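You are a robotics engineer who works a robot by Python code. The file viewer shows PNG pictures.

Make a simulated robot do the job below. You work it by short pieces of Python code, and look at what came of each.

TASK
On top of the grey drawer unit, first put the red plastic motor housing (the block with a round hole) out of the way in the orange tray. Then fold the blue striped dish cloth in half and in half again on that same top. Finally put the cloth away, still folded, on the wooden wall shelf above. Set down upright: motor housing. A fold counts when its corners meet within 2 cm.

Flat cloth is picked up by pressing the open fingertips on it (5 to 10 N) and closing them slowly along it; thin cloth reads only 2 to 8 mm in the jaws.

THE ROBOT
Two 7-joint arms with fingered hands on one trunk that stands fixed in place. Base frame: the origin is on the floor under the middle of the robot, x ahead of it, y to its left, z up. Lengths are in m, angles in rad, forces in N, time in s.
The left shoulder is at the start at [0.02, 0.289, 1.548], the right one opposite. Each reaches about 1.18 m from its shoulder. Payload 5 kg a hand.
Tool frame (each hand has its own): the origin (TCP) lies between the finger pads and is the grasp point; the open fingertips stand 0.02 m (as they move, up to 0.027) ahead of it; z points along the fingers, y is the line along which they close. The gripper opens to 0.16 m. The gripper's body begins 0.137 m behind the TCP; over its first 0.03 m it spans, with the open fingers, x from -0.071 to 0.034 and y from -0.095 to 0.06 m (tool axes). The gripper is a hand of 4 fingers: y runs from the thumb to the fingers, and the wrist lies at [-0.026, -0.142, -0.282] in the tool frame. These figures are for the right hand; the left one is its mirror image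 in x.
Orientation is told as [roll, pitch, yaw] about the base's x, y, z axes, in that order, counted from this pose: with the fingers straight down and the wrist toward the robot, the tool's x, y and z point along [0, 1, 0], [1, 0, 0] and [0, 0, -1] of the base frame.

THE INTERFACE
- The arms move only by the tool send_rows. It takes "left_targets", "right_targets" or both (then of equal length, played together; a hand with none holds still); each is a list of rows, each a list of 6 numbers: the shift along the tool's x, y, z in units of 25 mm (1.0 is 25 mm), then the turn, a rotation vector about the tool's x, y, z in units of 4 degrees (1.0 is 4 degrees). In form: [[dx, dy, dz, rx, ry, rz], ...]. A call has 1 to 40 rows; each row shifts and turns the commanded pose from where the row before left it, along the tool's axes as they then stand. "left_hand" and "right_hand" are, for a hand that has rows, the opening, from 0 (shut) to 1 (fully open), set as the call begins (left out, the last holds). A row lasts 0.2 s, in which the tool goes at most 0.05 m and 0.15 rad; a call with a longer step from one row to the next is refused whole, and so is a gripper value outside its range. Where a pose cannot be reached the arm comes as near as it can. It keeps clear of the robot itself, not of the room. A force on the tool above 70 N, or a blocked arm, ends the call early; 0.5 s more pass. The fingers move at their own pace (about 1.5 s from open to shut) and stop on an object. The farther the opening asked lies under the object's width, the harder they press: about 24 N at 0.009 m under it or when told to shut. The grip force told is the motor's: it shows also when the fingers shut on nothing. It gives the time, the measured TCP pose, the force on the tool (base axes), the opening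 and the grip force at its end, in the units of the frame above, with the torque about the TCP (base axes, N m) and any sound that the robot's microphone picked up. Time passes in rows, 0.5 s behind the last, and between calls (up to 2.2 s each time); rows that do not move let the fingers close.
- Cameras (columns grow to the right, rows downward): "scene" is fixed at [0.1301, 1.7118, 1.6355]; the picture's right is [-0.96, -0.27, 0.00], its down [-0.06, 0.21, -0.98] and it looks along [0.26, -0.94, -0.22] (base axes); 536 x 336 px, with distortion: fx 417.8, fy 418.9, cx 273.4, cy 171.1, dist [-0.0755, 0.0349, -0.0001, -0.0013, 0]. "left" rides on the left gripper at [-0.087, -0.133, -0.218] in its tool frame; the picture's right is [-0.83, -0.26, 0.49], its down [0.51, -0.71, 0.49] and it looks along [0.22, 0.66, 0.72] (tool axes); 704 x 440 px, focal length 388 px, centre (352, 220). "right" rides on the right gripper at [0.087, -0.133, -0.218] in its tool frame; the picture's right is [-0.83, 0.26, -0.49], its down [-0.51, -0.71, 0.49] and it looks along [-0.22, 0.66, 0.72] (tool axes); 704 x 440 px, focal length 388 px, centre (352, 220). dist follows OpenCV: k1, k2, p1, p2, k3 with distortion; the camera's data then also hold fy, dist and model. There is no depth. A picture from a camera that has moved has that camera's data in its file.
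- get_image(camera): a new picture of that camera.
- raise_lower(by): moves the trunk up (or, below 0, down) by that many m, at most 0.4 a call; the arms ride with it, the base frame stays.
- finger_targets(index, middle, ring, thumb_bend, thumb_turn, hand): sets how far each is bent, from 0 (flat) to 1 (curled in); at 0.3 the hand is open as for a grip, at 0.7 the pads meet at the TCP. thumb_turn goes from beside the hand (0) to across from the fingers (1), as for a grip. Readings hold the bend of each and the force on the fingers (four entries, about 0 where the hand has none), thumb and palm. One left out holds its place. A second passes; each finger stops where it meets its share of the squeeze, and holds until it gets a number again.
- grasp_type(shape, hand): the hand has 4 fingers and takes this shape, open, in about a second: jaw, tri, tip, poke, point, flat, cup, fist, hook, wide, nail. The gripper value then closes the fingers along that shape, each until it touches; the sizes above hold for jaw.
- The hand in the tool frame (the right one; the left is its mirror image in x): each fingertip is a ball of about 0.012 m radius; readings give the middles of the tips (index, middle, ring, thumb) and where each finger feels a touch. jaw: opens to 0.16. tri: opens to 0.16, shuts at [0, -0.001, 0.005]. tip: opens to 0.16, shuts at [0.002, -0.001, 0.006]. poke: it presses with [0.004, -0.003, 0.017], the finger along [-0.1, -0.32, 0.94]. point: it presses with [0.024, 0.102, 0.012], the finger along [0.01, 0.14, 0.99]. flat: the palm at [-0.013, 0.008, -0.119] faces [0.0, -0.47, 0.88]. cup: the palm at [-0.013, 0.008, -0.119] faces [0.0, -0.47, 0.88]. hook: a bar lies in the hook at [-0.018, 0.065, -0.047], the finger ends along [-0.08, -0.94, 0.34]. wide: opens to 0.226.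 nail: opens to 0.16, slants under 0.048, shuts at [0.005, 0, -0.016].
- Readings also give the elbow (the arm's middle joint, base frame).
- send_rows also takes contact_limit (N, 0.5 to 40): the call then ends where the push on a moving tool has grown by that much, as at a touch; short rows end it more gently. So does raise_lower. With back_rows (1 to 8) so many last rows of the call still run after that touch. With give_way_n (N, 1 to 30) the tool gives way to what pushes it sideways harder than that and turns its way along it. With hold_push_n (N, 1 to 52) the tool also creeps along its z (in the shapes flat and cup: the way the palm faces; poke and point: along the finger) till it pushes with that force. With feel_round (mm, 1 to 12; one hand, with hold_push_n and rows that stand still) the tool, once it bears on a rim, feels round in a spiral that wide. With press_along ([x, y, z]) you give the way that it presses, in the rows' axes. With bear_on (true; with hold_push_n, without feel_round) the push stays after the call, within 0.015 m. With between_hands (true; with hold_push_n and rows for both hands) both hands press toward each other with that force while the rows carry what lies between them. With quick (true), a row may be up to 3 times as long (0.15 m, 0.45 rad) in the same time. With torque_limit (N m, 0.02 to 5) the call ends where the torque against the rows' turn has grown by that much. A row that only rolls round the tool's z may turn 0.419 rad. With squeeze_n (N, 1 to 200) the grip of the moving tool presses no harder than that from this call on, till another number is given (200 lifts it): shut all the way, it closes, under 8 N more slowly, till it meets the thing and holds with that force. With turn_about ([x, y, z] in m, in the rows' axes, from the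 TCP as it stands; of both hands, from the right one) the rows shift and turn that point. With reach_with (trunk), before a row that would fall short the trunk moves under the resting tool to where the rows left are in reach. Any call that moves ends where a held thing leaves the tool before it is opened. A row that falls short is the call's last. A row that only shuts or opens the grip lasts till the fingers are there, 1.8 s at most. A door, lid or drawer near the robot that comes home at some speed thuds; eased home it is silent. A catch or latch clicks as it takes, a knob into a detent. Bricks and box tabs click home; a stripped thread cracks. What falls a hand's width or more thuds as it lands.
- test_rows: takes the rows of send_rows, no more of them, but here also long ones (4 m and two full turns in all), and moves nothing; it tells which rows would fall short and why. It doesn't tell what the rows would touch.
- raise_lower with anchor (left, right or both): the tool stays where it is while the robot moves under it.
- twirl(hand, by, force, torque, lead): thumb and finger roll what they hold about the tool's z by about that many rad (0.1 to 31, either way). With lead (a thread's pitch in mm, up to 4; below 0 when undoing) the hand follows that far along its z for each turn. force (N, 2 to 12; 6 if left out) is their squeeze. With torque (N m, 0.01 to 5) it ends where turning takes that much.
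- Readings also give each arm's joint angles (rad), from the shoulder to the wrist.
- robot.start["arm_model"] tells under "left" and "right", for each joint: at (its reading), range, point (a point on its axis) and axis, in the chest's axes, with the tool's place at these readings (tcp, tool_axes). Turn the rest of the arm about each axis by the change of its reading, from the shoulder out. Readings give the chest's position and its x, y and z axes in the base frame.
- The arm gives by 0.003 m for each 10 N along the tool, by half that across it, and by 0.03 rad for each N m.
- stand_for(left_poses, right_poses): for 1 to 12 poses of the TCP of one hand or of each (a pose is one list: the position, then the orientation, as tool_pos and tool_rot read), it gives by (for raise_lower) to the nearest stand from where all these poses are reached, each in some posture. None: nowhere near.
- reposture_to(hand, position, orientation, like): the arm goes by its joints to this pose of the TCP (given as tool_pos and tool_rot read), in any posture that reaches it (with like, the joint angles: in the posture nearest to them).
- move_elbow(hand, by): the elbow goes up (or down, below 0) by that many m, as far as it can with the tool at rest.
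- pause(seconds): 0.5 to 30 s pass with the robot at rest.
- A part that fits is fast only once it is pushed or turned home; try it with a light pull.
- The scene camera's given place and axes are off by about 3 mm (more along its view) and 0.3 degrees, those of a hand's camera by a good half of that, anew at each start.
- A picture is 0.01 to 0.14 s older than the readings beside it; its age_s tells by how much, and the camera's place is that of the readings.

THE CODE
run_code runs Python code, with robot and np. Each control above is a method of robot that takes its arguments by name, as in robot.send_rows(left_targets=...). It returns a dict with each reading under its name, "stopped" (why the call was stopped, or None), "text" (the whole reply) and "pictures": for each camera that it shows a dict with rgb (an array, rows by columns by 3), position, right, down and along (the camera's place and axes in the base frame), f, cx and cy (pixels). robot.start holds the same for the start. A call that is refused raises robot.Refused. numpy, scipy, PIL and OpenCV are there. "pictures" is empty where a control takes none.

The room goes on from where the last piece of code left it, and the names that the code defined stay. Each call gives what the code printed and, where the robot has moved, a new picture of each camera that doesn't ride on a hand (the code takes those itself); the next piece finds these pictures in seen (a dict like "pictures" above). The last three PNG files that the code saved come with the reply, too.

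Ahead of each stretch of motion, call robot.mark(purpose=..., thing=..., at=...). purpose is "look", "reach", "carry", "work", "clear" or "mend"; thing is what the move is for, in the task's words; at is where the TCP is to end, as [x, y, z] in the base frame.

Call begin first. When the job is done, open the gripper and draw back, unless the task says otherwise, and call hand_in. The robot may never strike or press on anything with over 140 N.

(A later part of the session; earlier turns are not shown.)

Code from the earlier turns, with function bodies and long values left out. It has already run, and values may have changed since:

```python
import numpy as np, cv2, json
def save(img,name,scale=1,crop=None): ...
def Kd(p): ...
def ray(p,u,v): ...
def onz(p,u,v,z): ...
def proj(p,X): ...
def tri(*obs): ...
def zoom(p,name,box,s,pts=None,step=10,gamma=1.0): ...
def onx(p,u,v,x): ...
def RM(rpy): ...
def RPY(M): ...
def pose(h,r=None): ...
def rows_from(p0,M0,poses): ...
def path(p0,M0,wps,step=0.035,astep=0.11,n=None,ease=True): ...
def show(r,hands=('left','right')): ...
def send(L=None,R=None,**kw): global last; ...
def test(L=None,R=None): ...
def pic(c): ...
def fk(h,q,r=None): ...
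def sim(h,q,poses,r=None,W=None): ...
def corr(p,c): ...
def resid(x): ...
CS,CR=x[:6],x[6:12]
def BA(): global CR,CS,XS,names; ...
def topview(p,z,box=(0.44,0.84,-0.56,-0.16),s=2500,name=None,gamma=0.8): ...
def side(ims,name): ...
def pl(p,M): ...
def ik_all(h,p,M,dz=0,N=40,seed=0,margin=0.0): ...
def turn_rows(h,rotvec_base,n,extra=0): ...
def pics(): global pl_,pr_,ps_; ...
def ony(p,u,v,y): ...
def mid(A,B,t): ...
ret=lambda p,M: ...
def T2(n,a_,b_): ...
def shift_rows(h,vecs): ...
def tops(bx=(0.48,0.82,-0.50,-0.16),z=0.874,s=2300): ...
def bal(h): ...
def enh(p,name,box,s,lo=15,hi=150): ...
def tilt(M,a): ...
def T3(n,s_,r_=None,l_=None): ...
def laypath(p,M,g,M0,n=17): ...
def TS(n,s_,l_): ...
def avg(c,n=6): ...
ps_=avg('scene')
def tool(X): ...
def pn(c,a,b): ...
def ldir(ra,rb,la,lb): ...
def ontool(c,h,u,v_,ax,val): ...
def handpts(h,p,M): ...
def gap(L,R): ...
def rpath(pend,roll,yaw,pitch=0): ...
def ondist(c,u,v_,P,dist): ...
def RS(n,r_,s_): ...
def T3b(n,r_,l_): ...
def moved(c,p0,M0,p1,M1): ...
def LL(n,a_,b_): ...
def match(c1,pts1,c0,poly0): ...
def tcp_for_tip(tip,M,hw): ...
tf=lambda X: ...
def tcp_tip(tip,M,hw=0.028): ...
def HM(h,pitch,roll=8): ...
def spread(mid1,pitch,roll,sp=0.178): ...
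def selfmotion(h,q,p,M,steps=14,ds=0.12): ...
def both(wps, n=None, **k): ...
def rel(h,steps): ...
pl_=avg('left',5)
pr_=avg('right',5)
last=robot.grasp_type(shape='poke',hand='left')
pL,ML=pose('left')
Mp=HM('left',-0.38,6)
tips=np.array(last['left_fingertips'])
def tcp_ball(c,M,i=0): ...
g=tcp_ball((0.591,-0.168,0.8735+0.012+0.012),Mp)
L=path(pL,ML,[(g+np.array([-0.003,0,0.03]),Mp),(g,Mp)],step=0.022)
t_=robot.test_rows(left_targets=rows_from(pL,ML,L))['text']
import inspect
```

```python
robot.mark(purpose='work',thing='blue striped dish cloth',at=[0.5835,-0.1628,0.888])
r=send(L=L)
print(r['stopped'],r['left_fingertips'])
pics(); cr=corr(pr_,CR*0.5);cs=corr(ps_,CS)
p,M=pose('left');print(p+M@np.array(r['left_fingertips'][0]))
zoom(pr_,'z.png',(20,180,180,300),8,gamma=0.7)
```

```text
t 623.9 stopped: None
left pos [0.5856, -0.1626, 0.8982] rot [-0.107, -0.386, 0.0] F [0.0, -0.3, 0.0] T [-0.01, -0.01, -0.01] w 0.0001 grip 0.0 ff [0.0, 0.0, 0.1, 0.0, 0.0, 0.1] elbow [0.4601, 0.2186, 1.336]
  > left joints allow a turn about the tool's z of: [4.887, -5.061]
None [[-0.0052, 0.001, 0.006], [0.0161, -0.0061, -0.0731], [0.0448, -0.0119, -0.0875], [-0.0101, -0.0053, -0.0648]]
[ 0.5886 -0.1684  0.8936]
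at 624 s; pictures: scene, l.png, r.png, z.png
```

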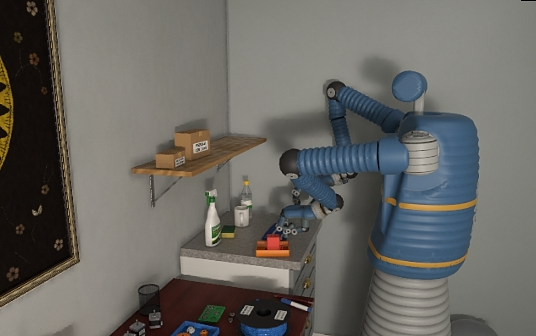

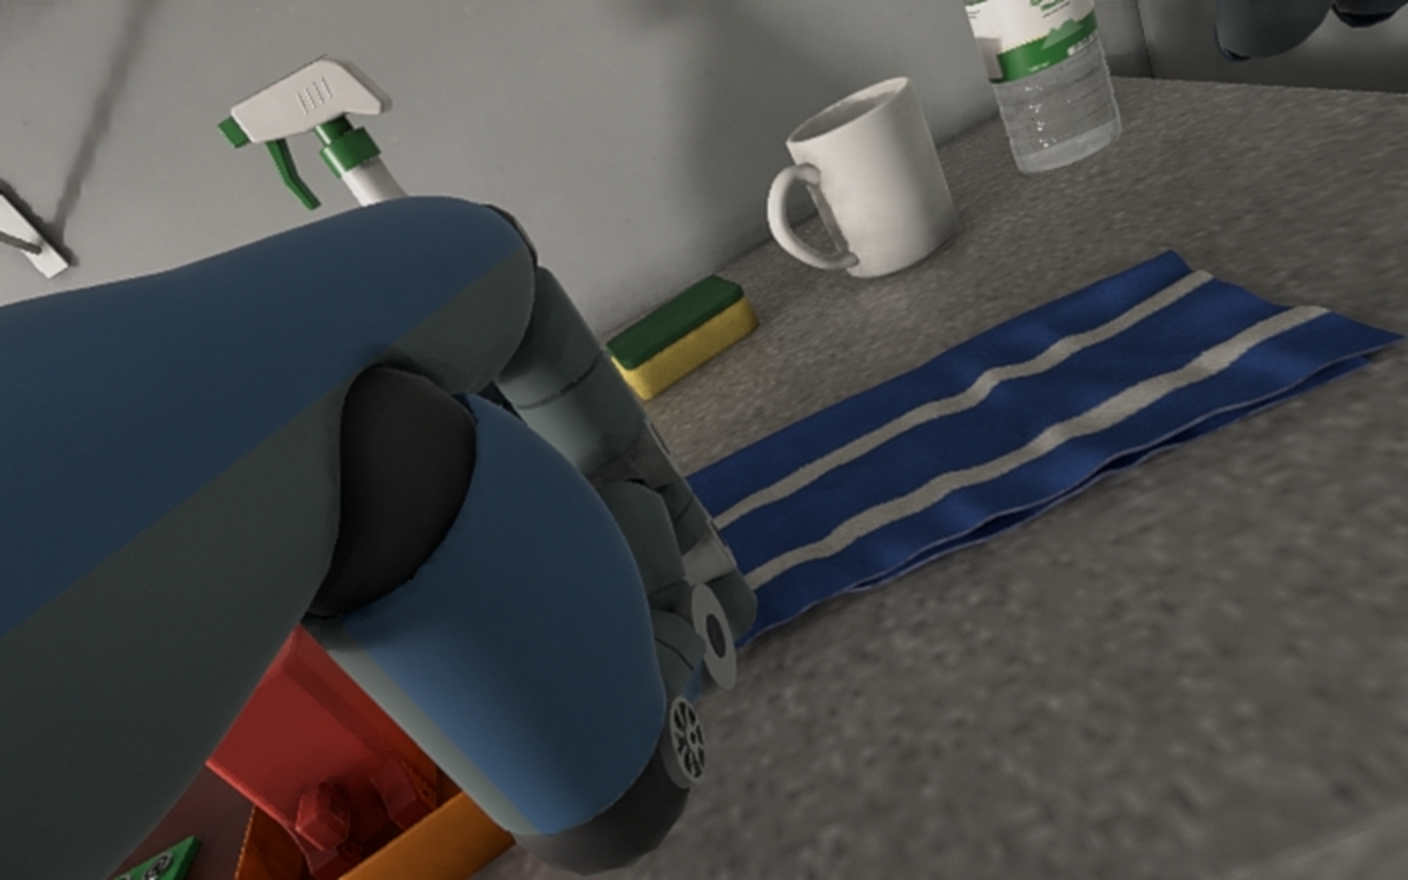

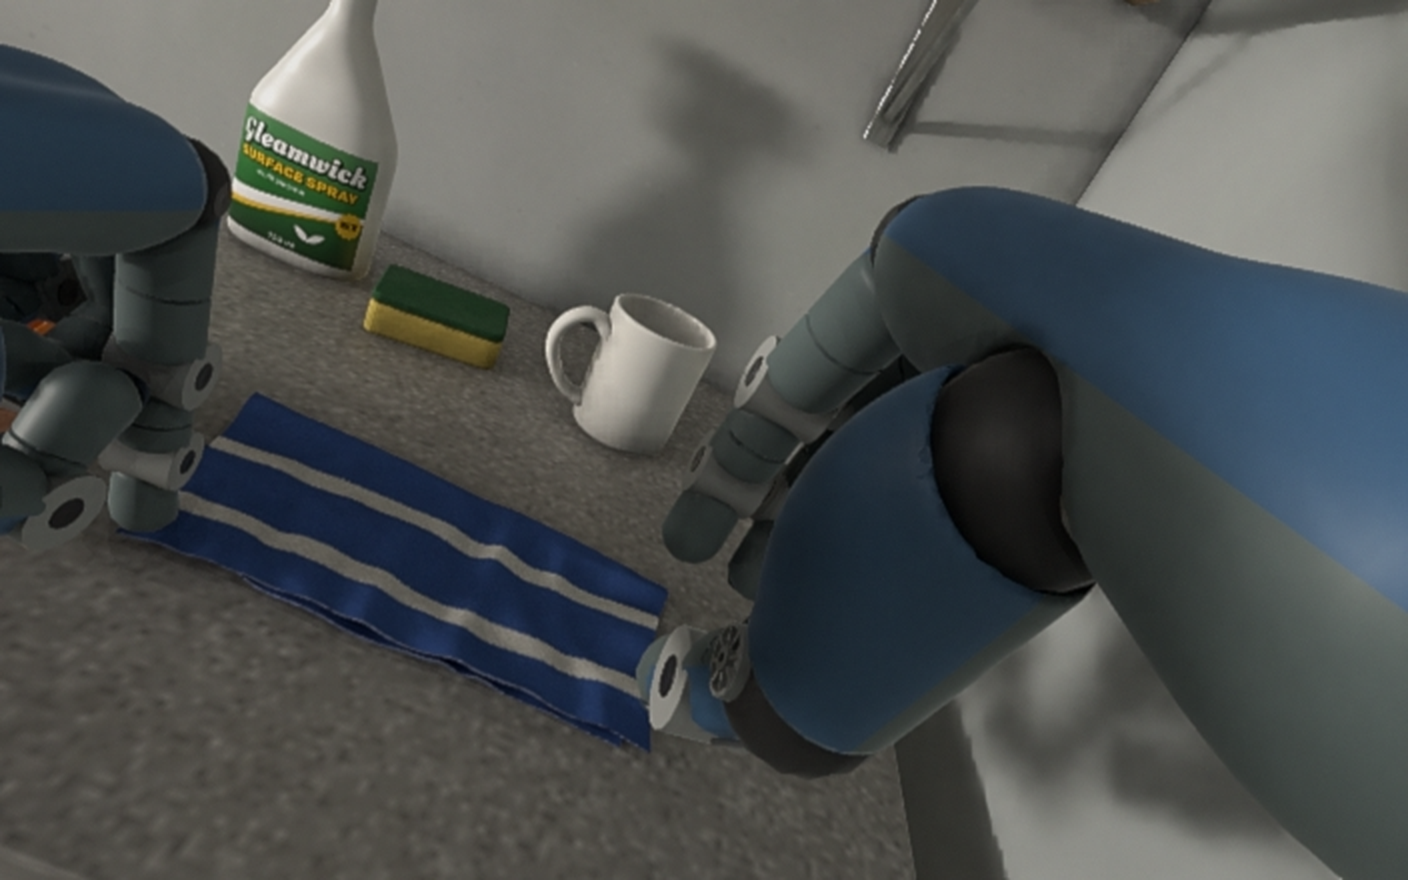

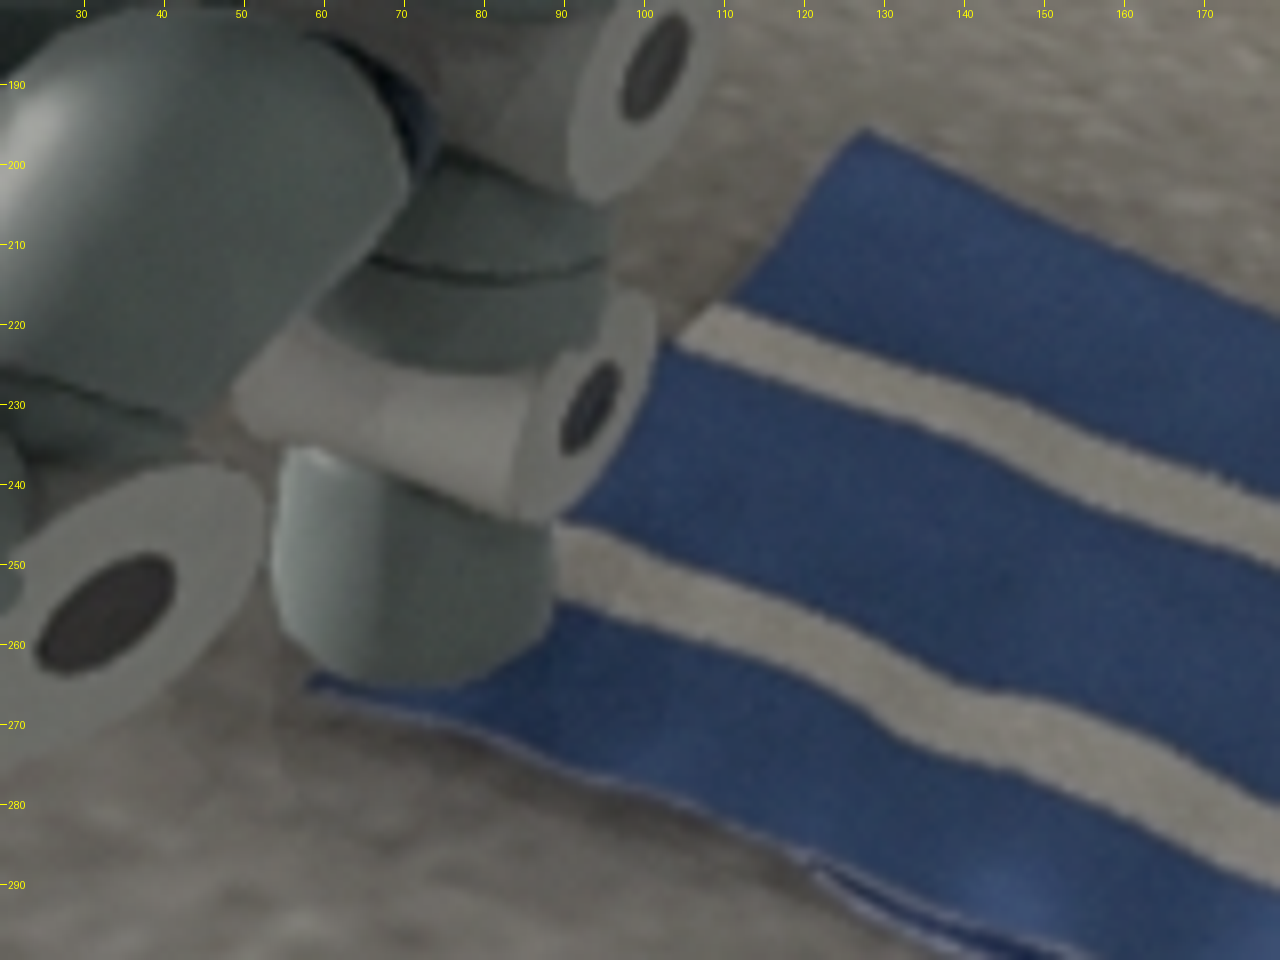

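```python
p,M=pose('left')
L=[(p+np.array([0.0025*min(1,(i+1)/2),0,-0.002*(i+1)]),M) for i in range(6)]
r=send(L=L,contact_limit=1.5)
p,M=pose('left');print(p+M@np.array(r['left_fingertips'][0]))
pr_=pic('right')
zoom(pr_,'z.png',(20,180,180,300),8,gamma=0.7)
```

```text
t 626.1 stopped: None
left pos [0.5871, -0.1629, 0.8875] rot [-0.107, -0.386, 0.0] F [0.8, -0.1, 0.4] T [0.0, 0.02, -0.01] w 0.0001 grip 0.0 ff [0.1, 0.0, 0.0, 0.0, 0.0, 0.1] elbow [0.4556, 0.2165, 1.3317]
  > left joints allow a turn about the tool's z of: [4.712, -5.061]
[ 0.5901 -0.1687  0.8829]
at 626 s; pictures: scene, z.png
```

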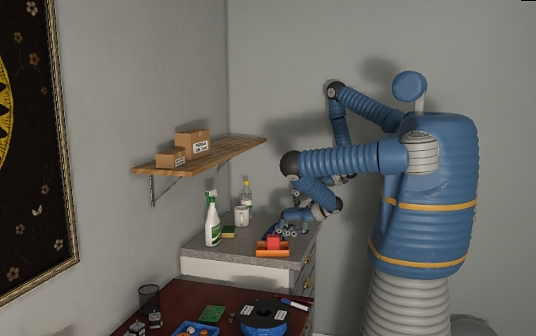

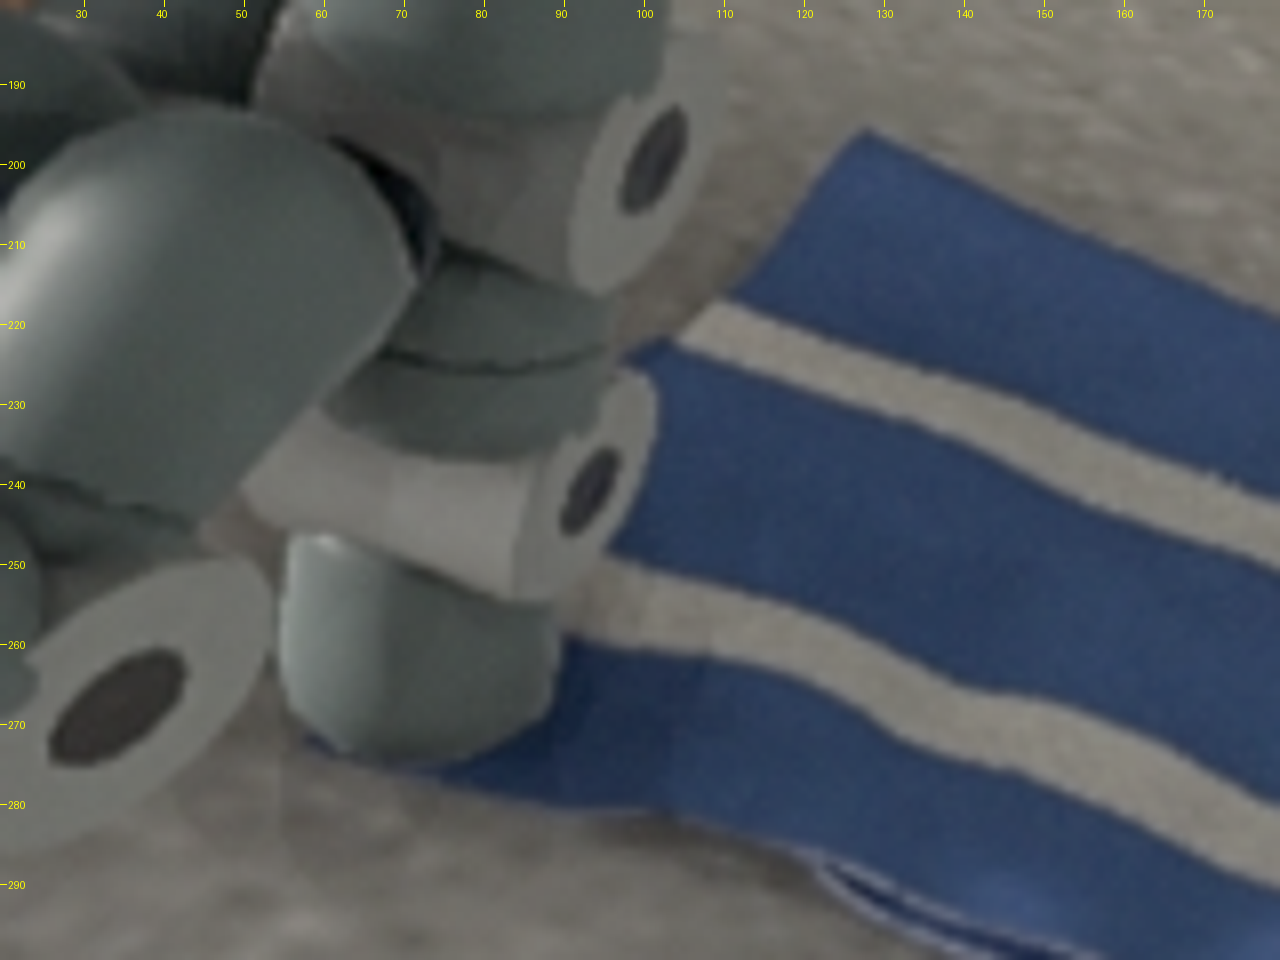

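```python
p,M=pose('left')
L=[(p,M)]*3+[(p+np.array([0.004,0.012,0])*(i+1)/6,M) for i in range(6)]
r=send(L=L,hold_push_n=2.5,press_along=list(M.T@np.array([0,0,-1.])))
p,M=pose('left');print(p+M@np.array(r['left_fingertips'][0]))
pics(); cr=corr(pr_,CR*0.5);cs=corr(ps_,CS)
tops(bx=(0.55,0.76,-0.44,-0.10))
```

```text
t 628.5 stopped: None
left pos [0.5918, -0.1503, 0.8855] rot [-0.108, -0.385, 0.0] F [0.4, -0.1, 1.4] T [-0.01, 0.03, 0.03] w 0.0001 grip 0.1 ff [0.0, 0.0, 0.1, 0.1, 0.0, 0.0] elbow [0.4587, 0.2281, 1.3379]
  > left joints allow a turn about the tool's z of: [4.887, -5.236]
[ 0.5901 -0.1573  0.8805]
at 629 s; pictures: scene, l.png, r.png, t.png
```

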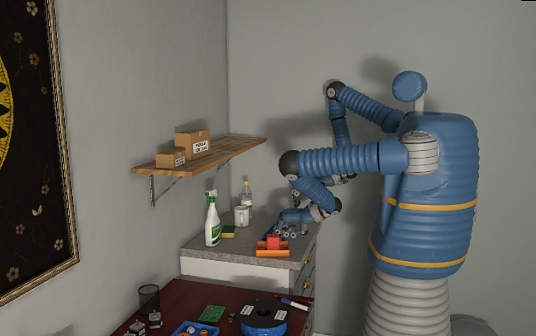

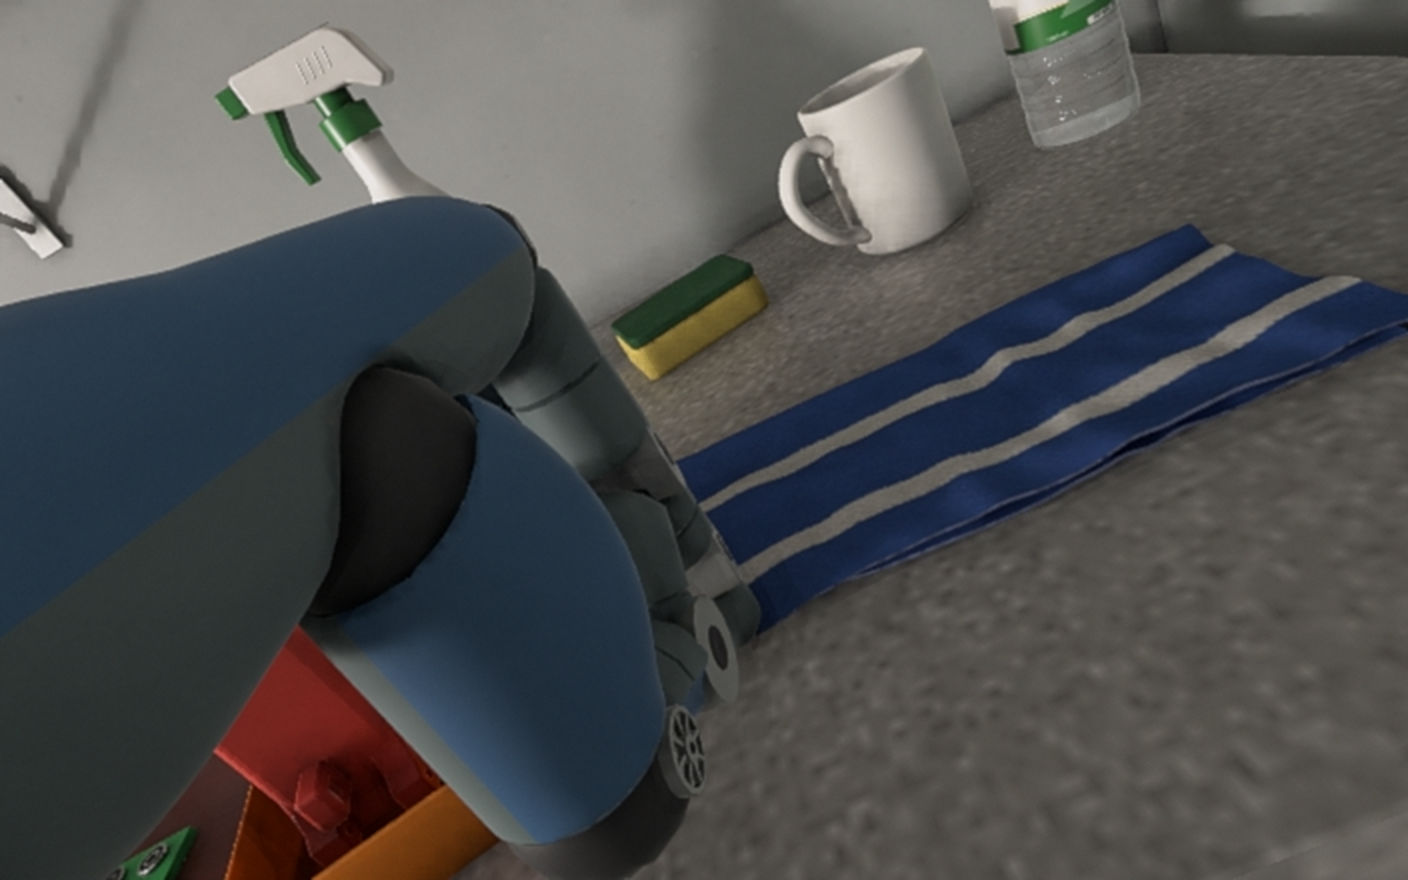

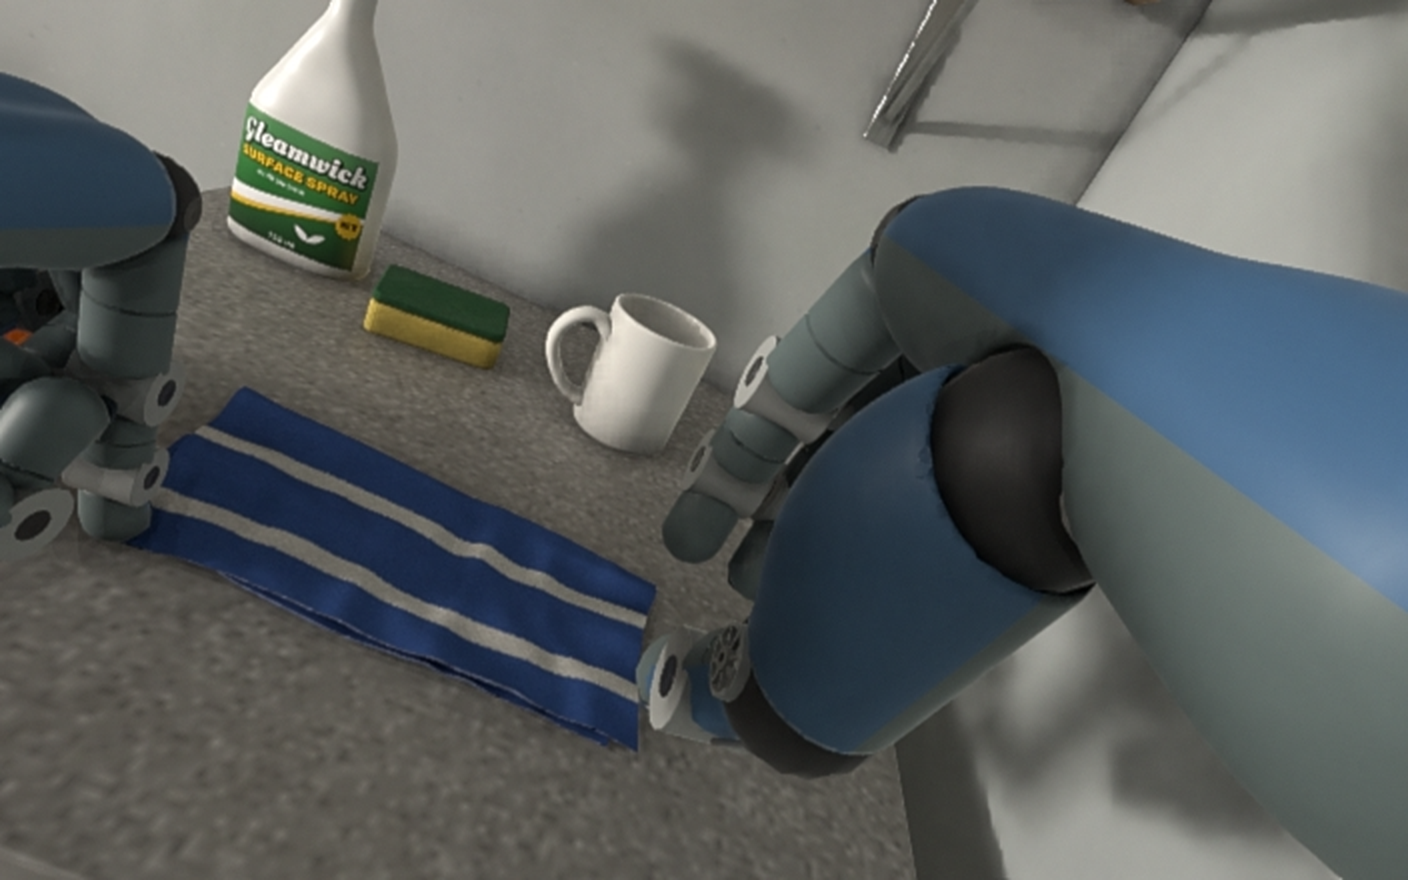

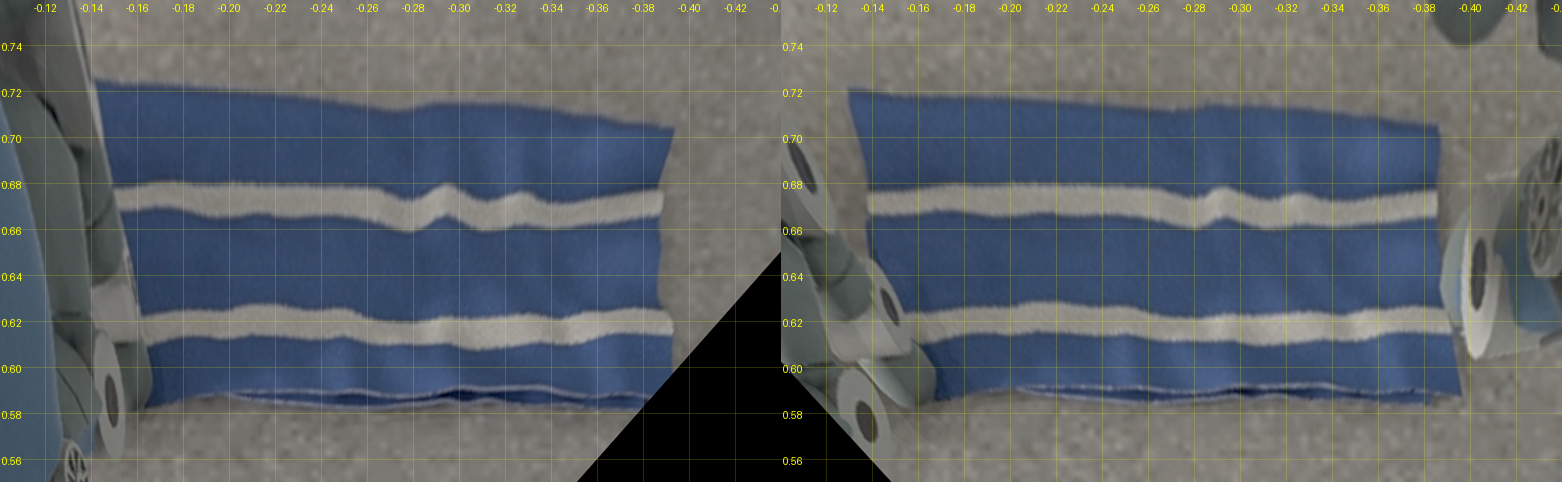

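```python
a=avg('right',4); cr=corr(a,CR*0.5)
zoom(a,'z.png',(250,300,360,390),11,gamma=0.6)
b=avg('left',4)
zoom(b,'z2.png',(560,100,704,220),9,gamma=0.6)
print(last['right_fingertips'],pose('right'))
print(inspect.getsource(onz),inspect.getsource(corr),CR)
```

```text
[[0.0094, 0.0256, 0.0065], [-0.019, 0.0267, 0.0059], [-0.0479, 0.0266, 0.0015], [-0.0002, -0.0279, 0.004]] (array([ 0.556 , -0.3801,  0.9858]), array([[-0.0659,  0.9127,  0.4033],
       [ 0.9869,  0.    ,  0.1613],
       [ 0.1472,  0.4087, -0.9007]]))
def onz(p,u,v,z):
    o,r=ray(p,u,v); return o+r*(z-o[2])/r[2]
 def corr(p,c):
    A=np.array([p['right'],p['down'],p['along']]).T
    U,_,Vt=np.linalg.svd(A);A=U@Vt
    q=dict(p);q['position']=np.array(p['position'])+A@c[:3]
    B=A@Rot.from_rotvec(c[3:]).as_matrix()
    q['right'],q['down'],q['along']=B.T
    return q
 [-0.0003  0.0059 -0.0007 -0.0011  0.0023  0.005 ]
at 629 s; pictures: z.png, z2.png
```

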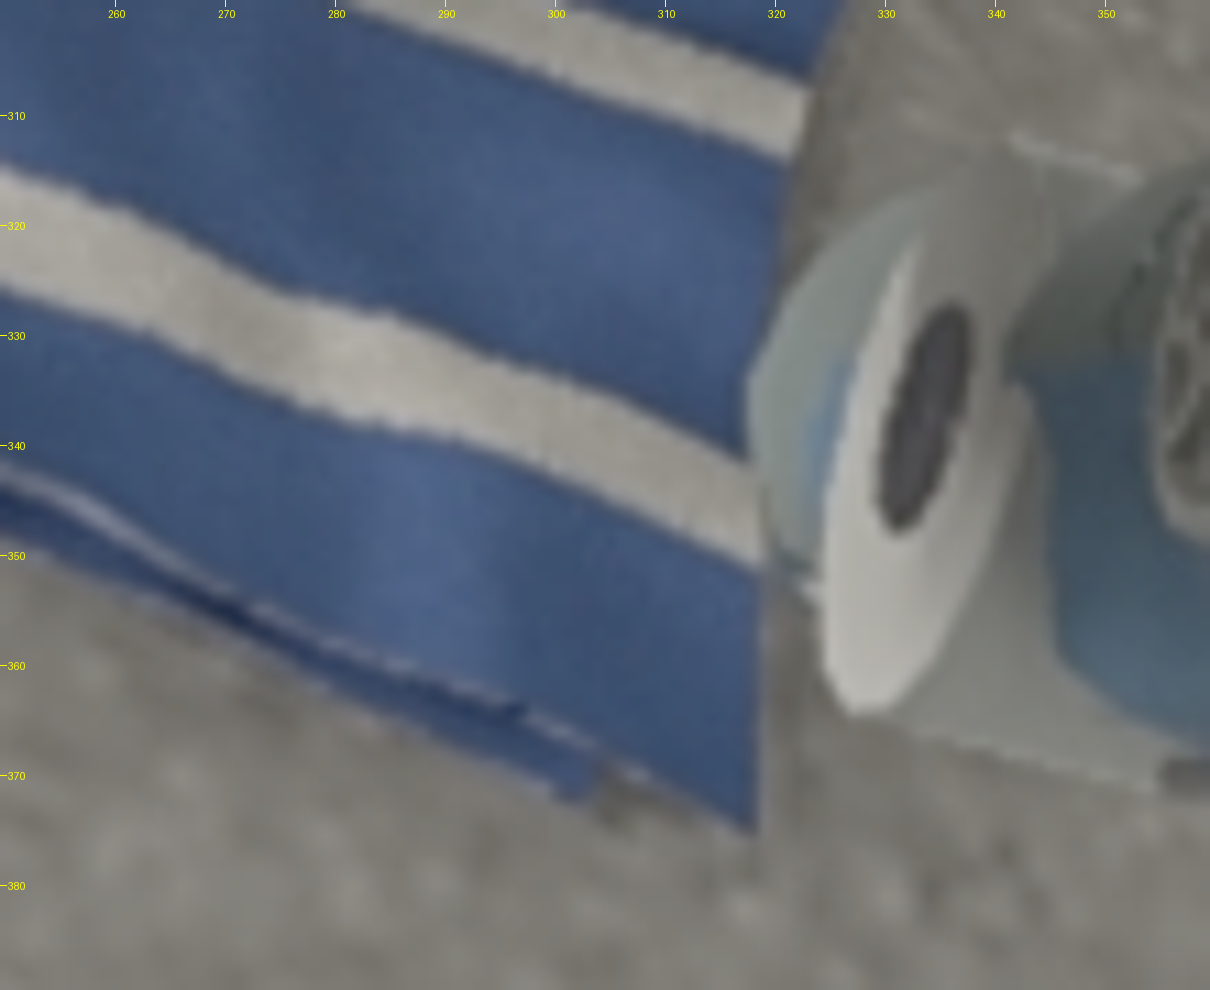

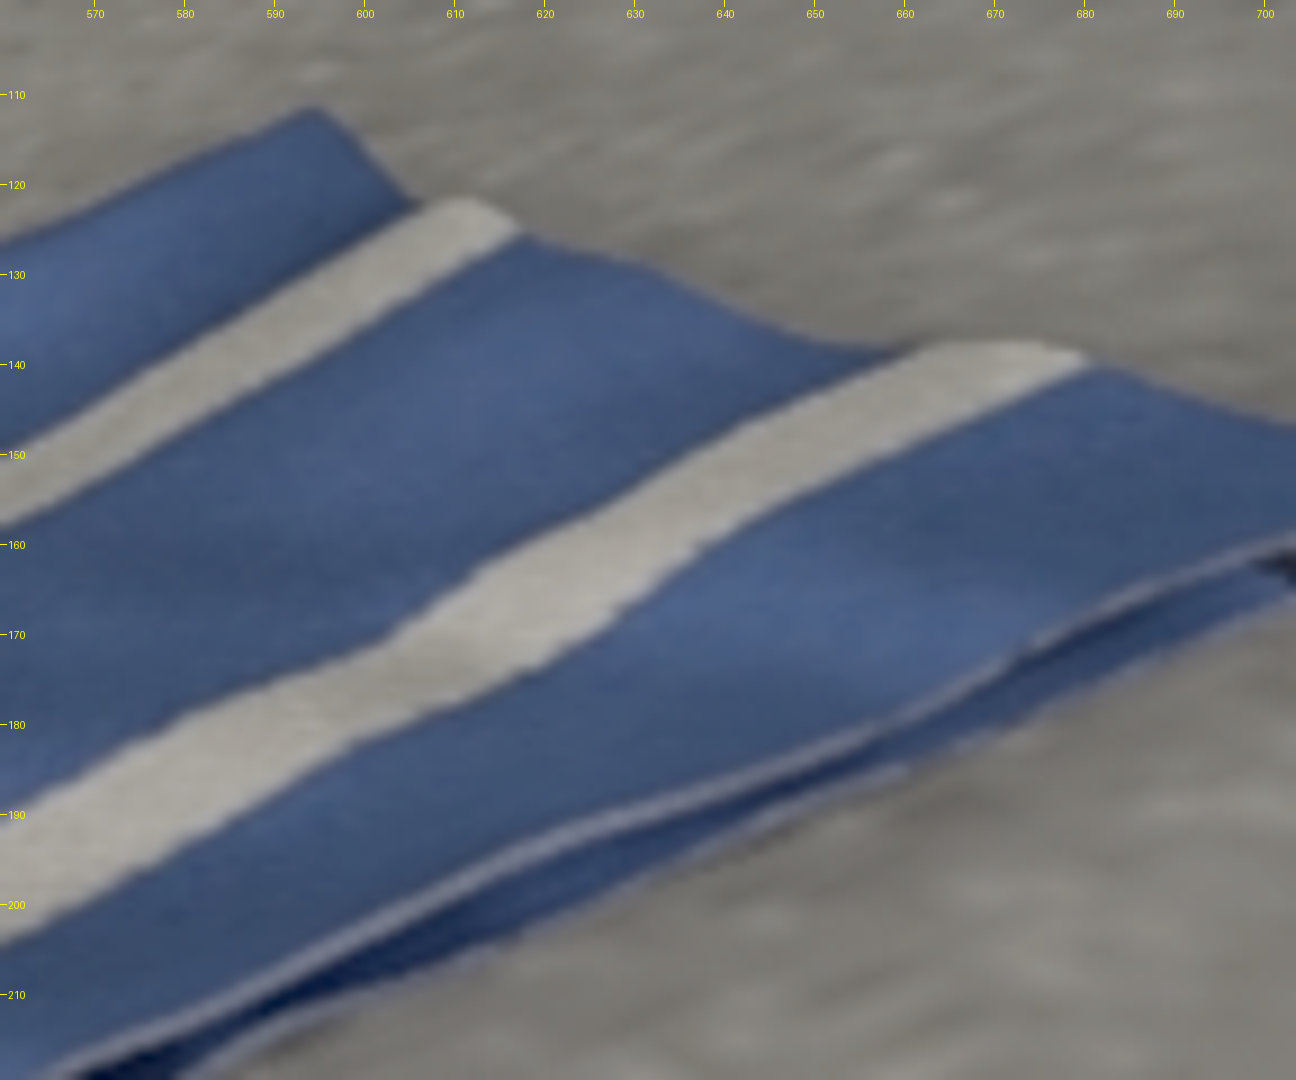

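```python
for z in (0.8725,0.875,0.878):
    print(z,'C3',onz(cr,302.5,372.5,z),'C4',onz(cr,318,375.5,z),'raw',onz(a,318,375.5,z))
print(T2('stripe near end',(318.5,351),(680,140.3)) if False else '')
cl=b
print(tri((cr,318.5,351),(b,680,140.3)), tri((cr,321.5,314.5),(b,617.5,125.5)))
p,M=pose('right')
th=np.array(last['right_fingertips'][3])
Mt=HM('right',-0.38,7)
tgt=np.array([0.5895,-0.3935,0.8835+0.011])
g=tgt-Mt@th
print(g,[g+Mt@np.array(t) for t in last['right_fingertips']])
R=path(p,M,[(g+np.array([-0.004,0,0.03]),Mt),(g,Mt)],step=0.025)
print(len(R));test(R=R)
s=sim('right',last['right_joint angles'],R);print(s[-1])
```

```text
0.8725 C3 [ 0.5856 -0.3822  0.8725] C4 [ 0.5891 -0.3964  0.8725] raw [ 0.593  -0.3958  0.8725]
0.875 C3 [ 0.5833 -0.3817  0.875 ] C4 [ 0.5868 -0.3958  0.875 ] raw [ 0.5906 -0.3952  0.875 ]
0.878 C3 [ 0.5805 -0.3812  0.878 ] C4 [ 0.5839 -0.3951  0.878 ] raw [ 0.5878 -0.3945  0.878 ]

(array([ 0.6139, -0.3913,  0.8746]), [0.0004, 0.0004]) (array([ 0.6636, -0.3851,  0.8754]), [0.0, 0.0])
[ 0.6139 -0.3938  0.9086] [array([ 0.6397, -0.3837,  0.9131]), array([ 0.6418, -0.4119,  0.9109]), array([ 0.6413, -0.4411,  0.9116]), array([ 0.5895, -0.3935,  0.8945])]
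7
every row is in reach
right fingertips at the last pose, as now bent (base frame): [[0.639, -0.384, 0.913], [0.64, -0.413, 0.91], [0.641, -0.442, 0.912], [0.589, -0.394, 0.894]]
(array([ 1.9524,  0.3471, -0.1897,  2.0964, -0.4905,  1.2026,  0.0917]), array([ 0.4187, -0.4487,  1.525 ]))
at 629 s; pictures: scene
```

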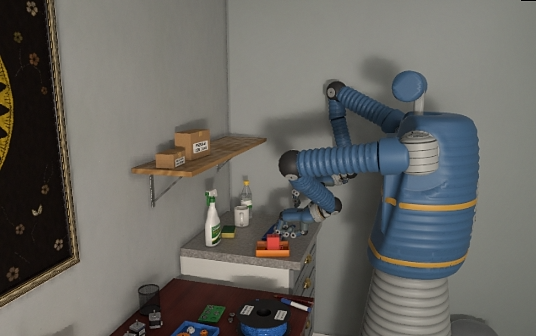

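```python
tgt=np.array([0.5915,-0.3938,0.8835+0.008]);g=tgt-Mt@th
robot.mark(purpose='work',thing='blue striped dish cloth',at=list(g+np.array([0,0.011,-0.009])))
R=path(p,M,[(g+np.array([-0.004,0,0.03]),Mt),(g,Mt)],step=0.025)
r=send(R=R)
p,M=pose('right');print(p+M@np.array(r['right_fingertips'][3]))
pics(); cr=corr(pr_,CR*0.5)
zoom(pr_,'z.png',(240,270,400,400),8,gamma=0.6)
```

```text
t 630.4 stopped: None
right pos [0.6165, -0.3959, 0.9056] rot [0.115, -0.38, -0.001] F [-0.4, -0.4, -0.5] T [-0.01, -0.03, -0.05] w 0.028 grip 0.0 ff [0.0, 0.0, 0.0, 0.0, 0.1, 0.2] elbow [0.4203, -0.4481, 1.526]
  > right joints allow a turn about the tool's z of: [6.283, -4.189]
[ 0.5921 -0.3956  0.8915]
at 630 s; pictures: scene, l.png, r.png, z.png
```

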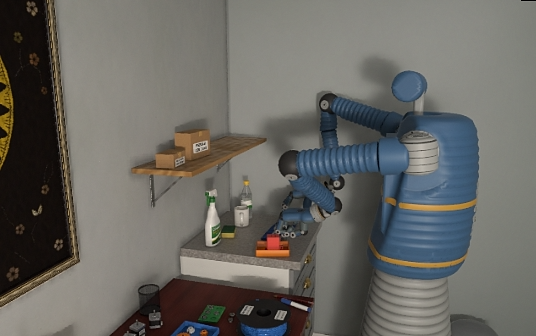

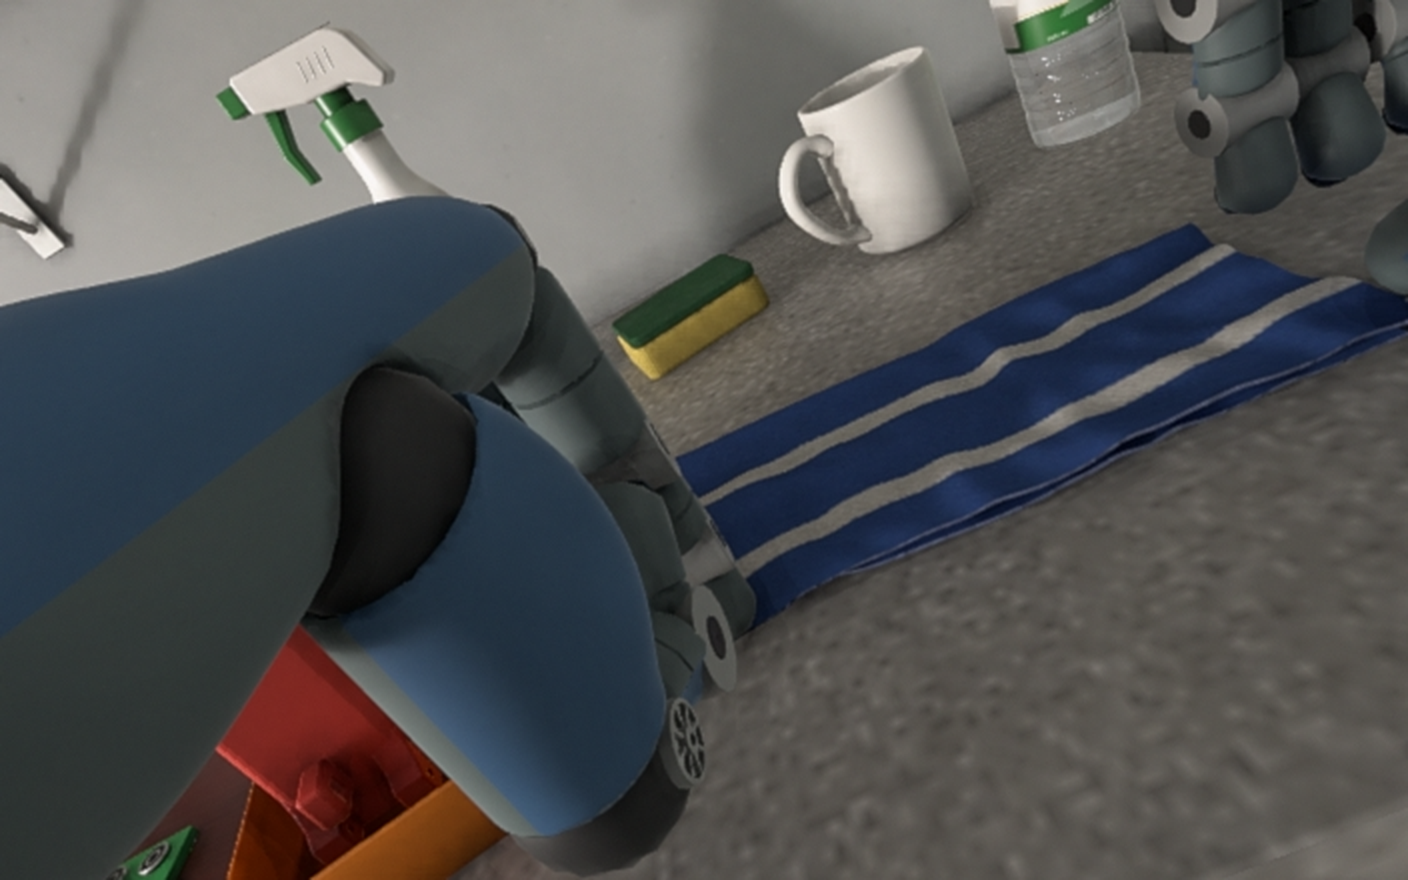

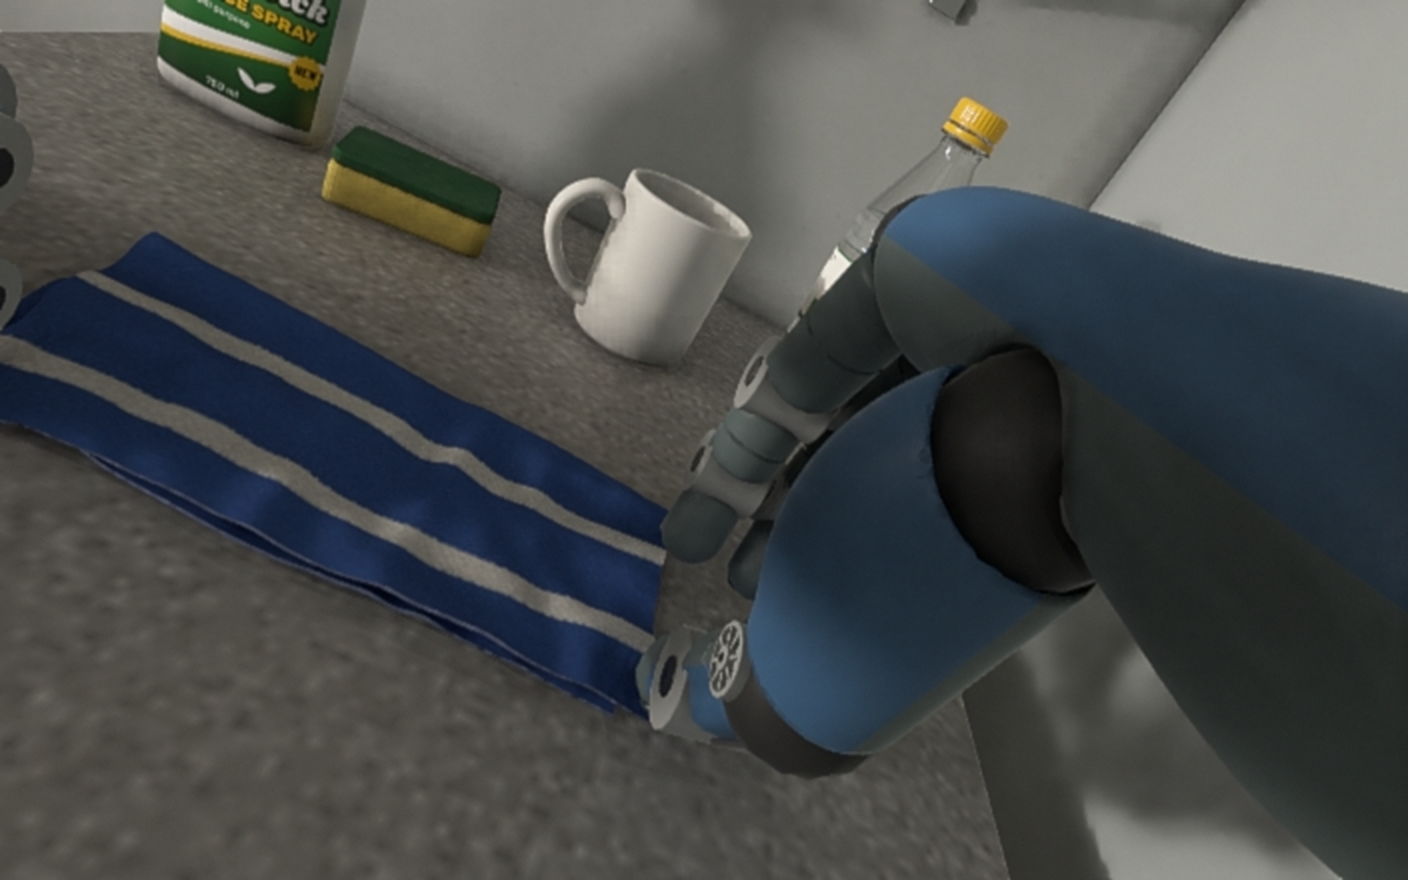

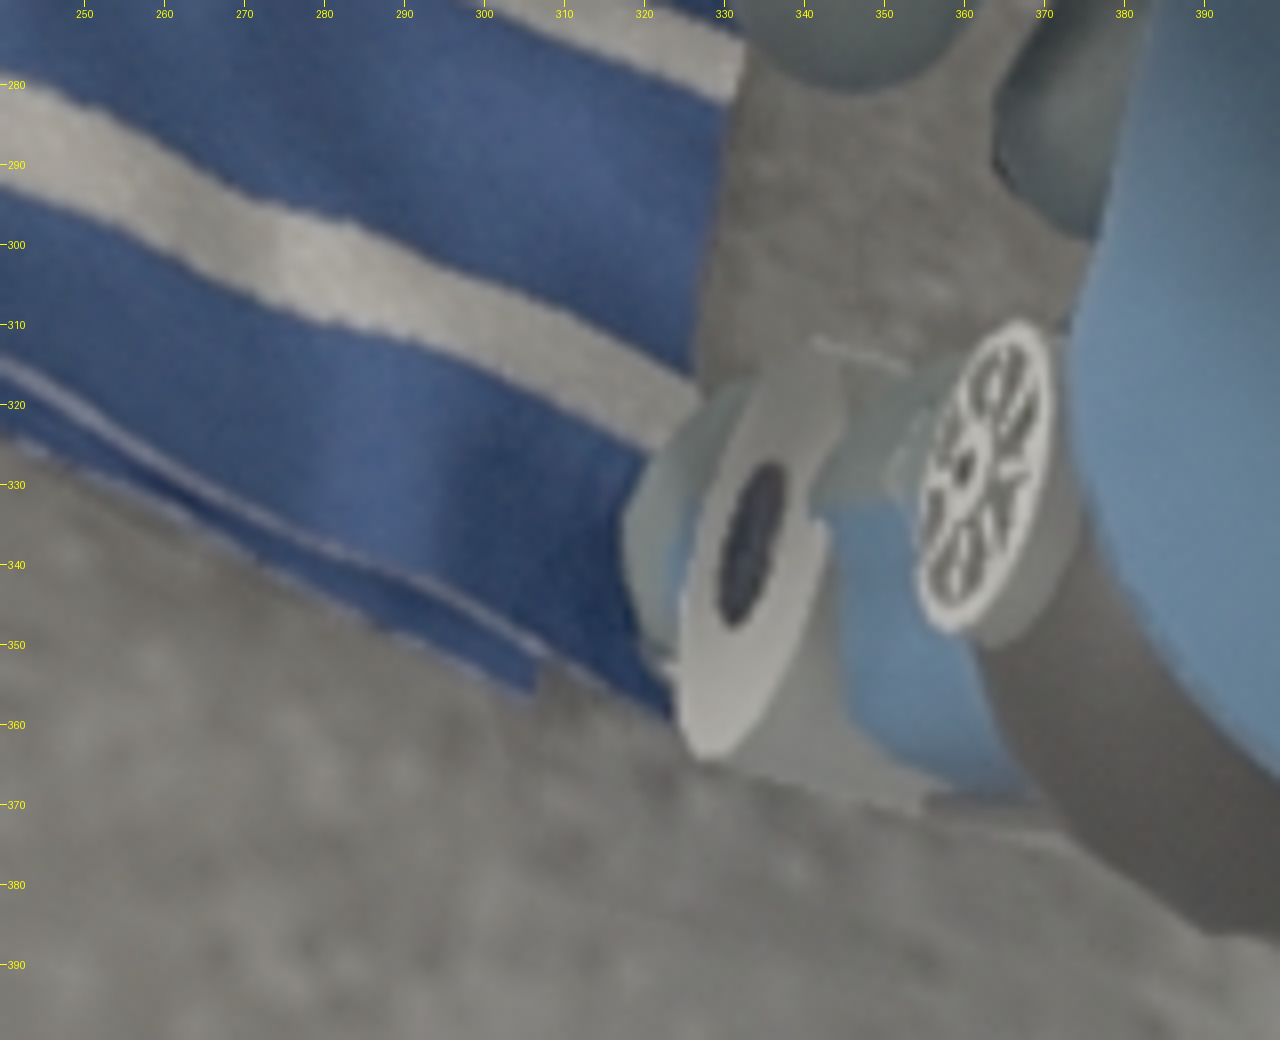

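```python
print(last['left_force'],pose('left')[0],last['left_fingertips'][0])
p,M=pose('right')
R=[(p+np.array([0,0.0018,-0.003]),M),(p+np.array([0,0.0018,-0.006]),M),(p+np.array([0,0.0018,-0.008]),M)]
R+=[R[-1]]*3
r=send(R=R,hold_push_n=2.5,press_along=list(M.T@np.array([0,0,-1.])))
p,M=pose('right');print(p+M@np.array(r['right_fingertips'][3]))
a=pic('right');zoom(a,'z2.png',(240,270,400,400),8,gamma=0.6)
if r['right_force'][2]>0.8:
    R=[(p+np.array([-0.0005,0.011,0])*(i+1)/6,M) for i in range(6)]
    r=send(R=R,hold_push_n=2.5,press_along=list(M.T@np.array([0,0,-1.])))
    p,M=pose('right');print(p+M@np.array(r['right_fingertips'][3]))
pl_=pic('left');pr_=pic('right'); cr=corr(pr_,CR*0.5)
zoom(pr_,'z.png',(240,270,400,400),8,gamma=0.6)
tops(bx=(0.55,0.76,-0.44,-0.10))
```

```text
[0.1, 0.2, 2.3] [ 0.5913 -0.1499  0.8854] [-0.0051, 0.0019, 0.0049]
t 632.2 stopped: None
right pos [0.6169, -0.3917, 0.9014] rot [0.115, -0.38, -0.001] F [0.2, 0.1, 3.5] T [0.0, 0.06, 0.02] w 0.0259 grip 0.1 ff [0.0, 0.1, 0.0, 0.0, 0.1, 0.0] elbow [0.422, -0.4465, 1.522]
  > right joints allow a turn about the tool's z of: [6.283, -4.189]
[ 0.5936 -0.3909  0.8873]
t 634.0 stopped: None
right pos [0.6152, -0.3826, 0.902] rot [0.113, -0.378, 0.001] F [0.3, -0.7, 2.3] T [-0.01, 0.03, 0.01] w 0.0283 grip 0.1 ff [0.0, 0.0, 0.0, 0.1, 0.0, 0.0] elbow [0.4264, -0.4406, 1.5228]
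  > right joints allow a turn about the tool's z of: [6.283, -4.014]
[ 0.5902 -0.3815  0.8868]
at 634 s; pictures: scene, z2.png, z.png, t.png
```

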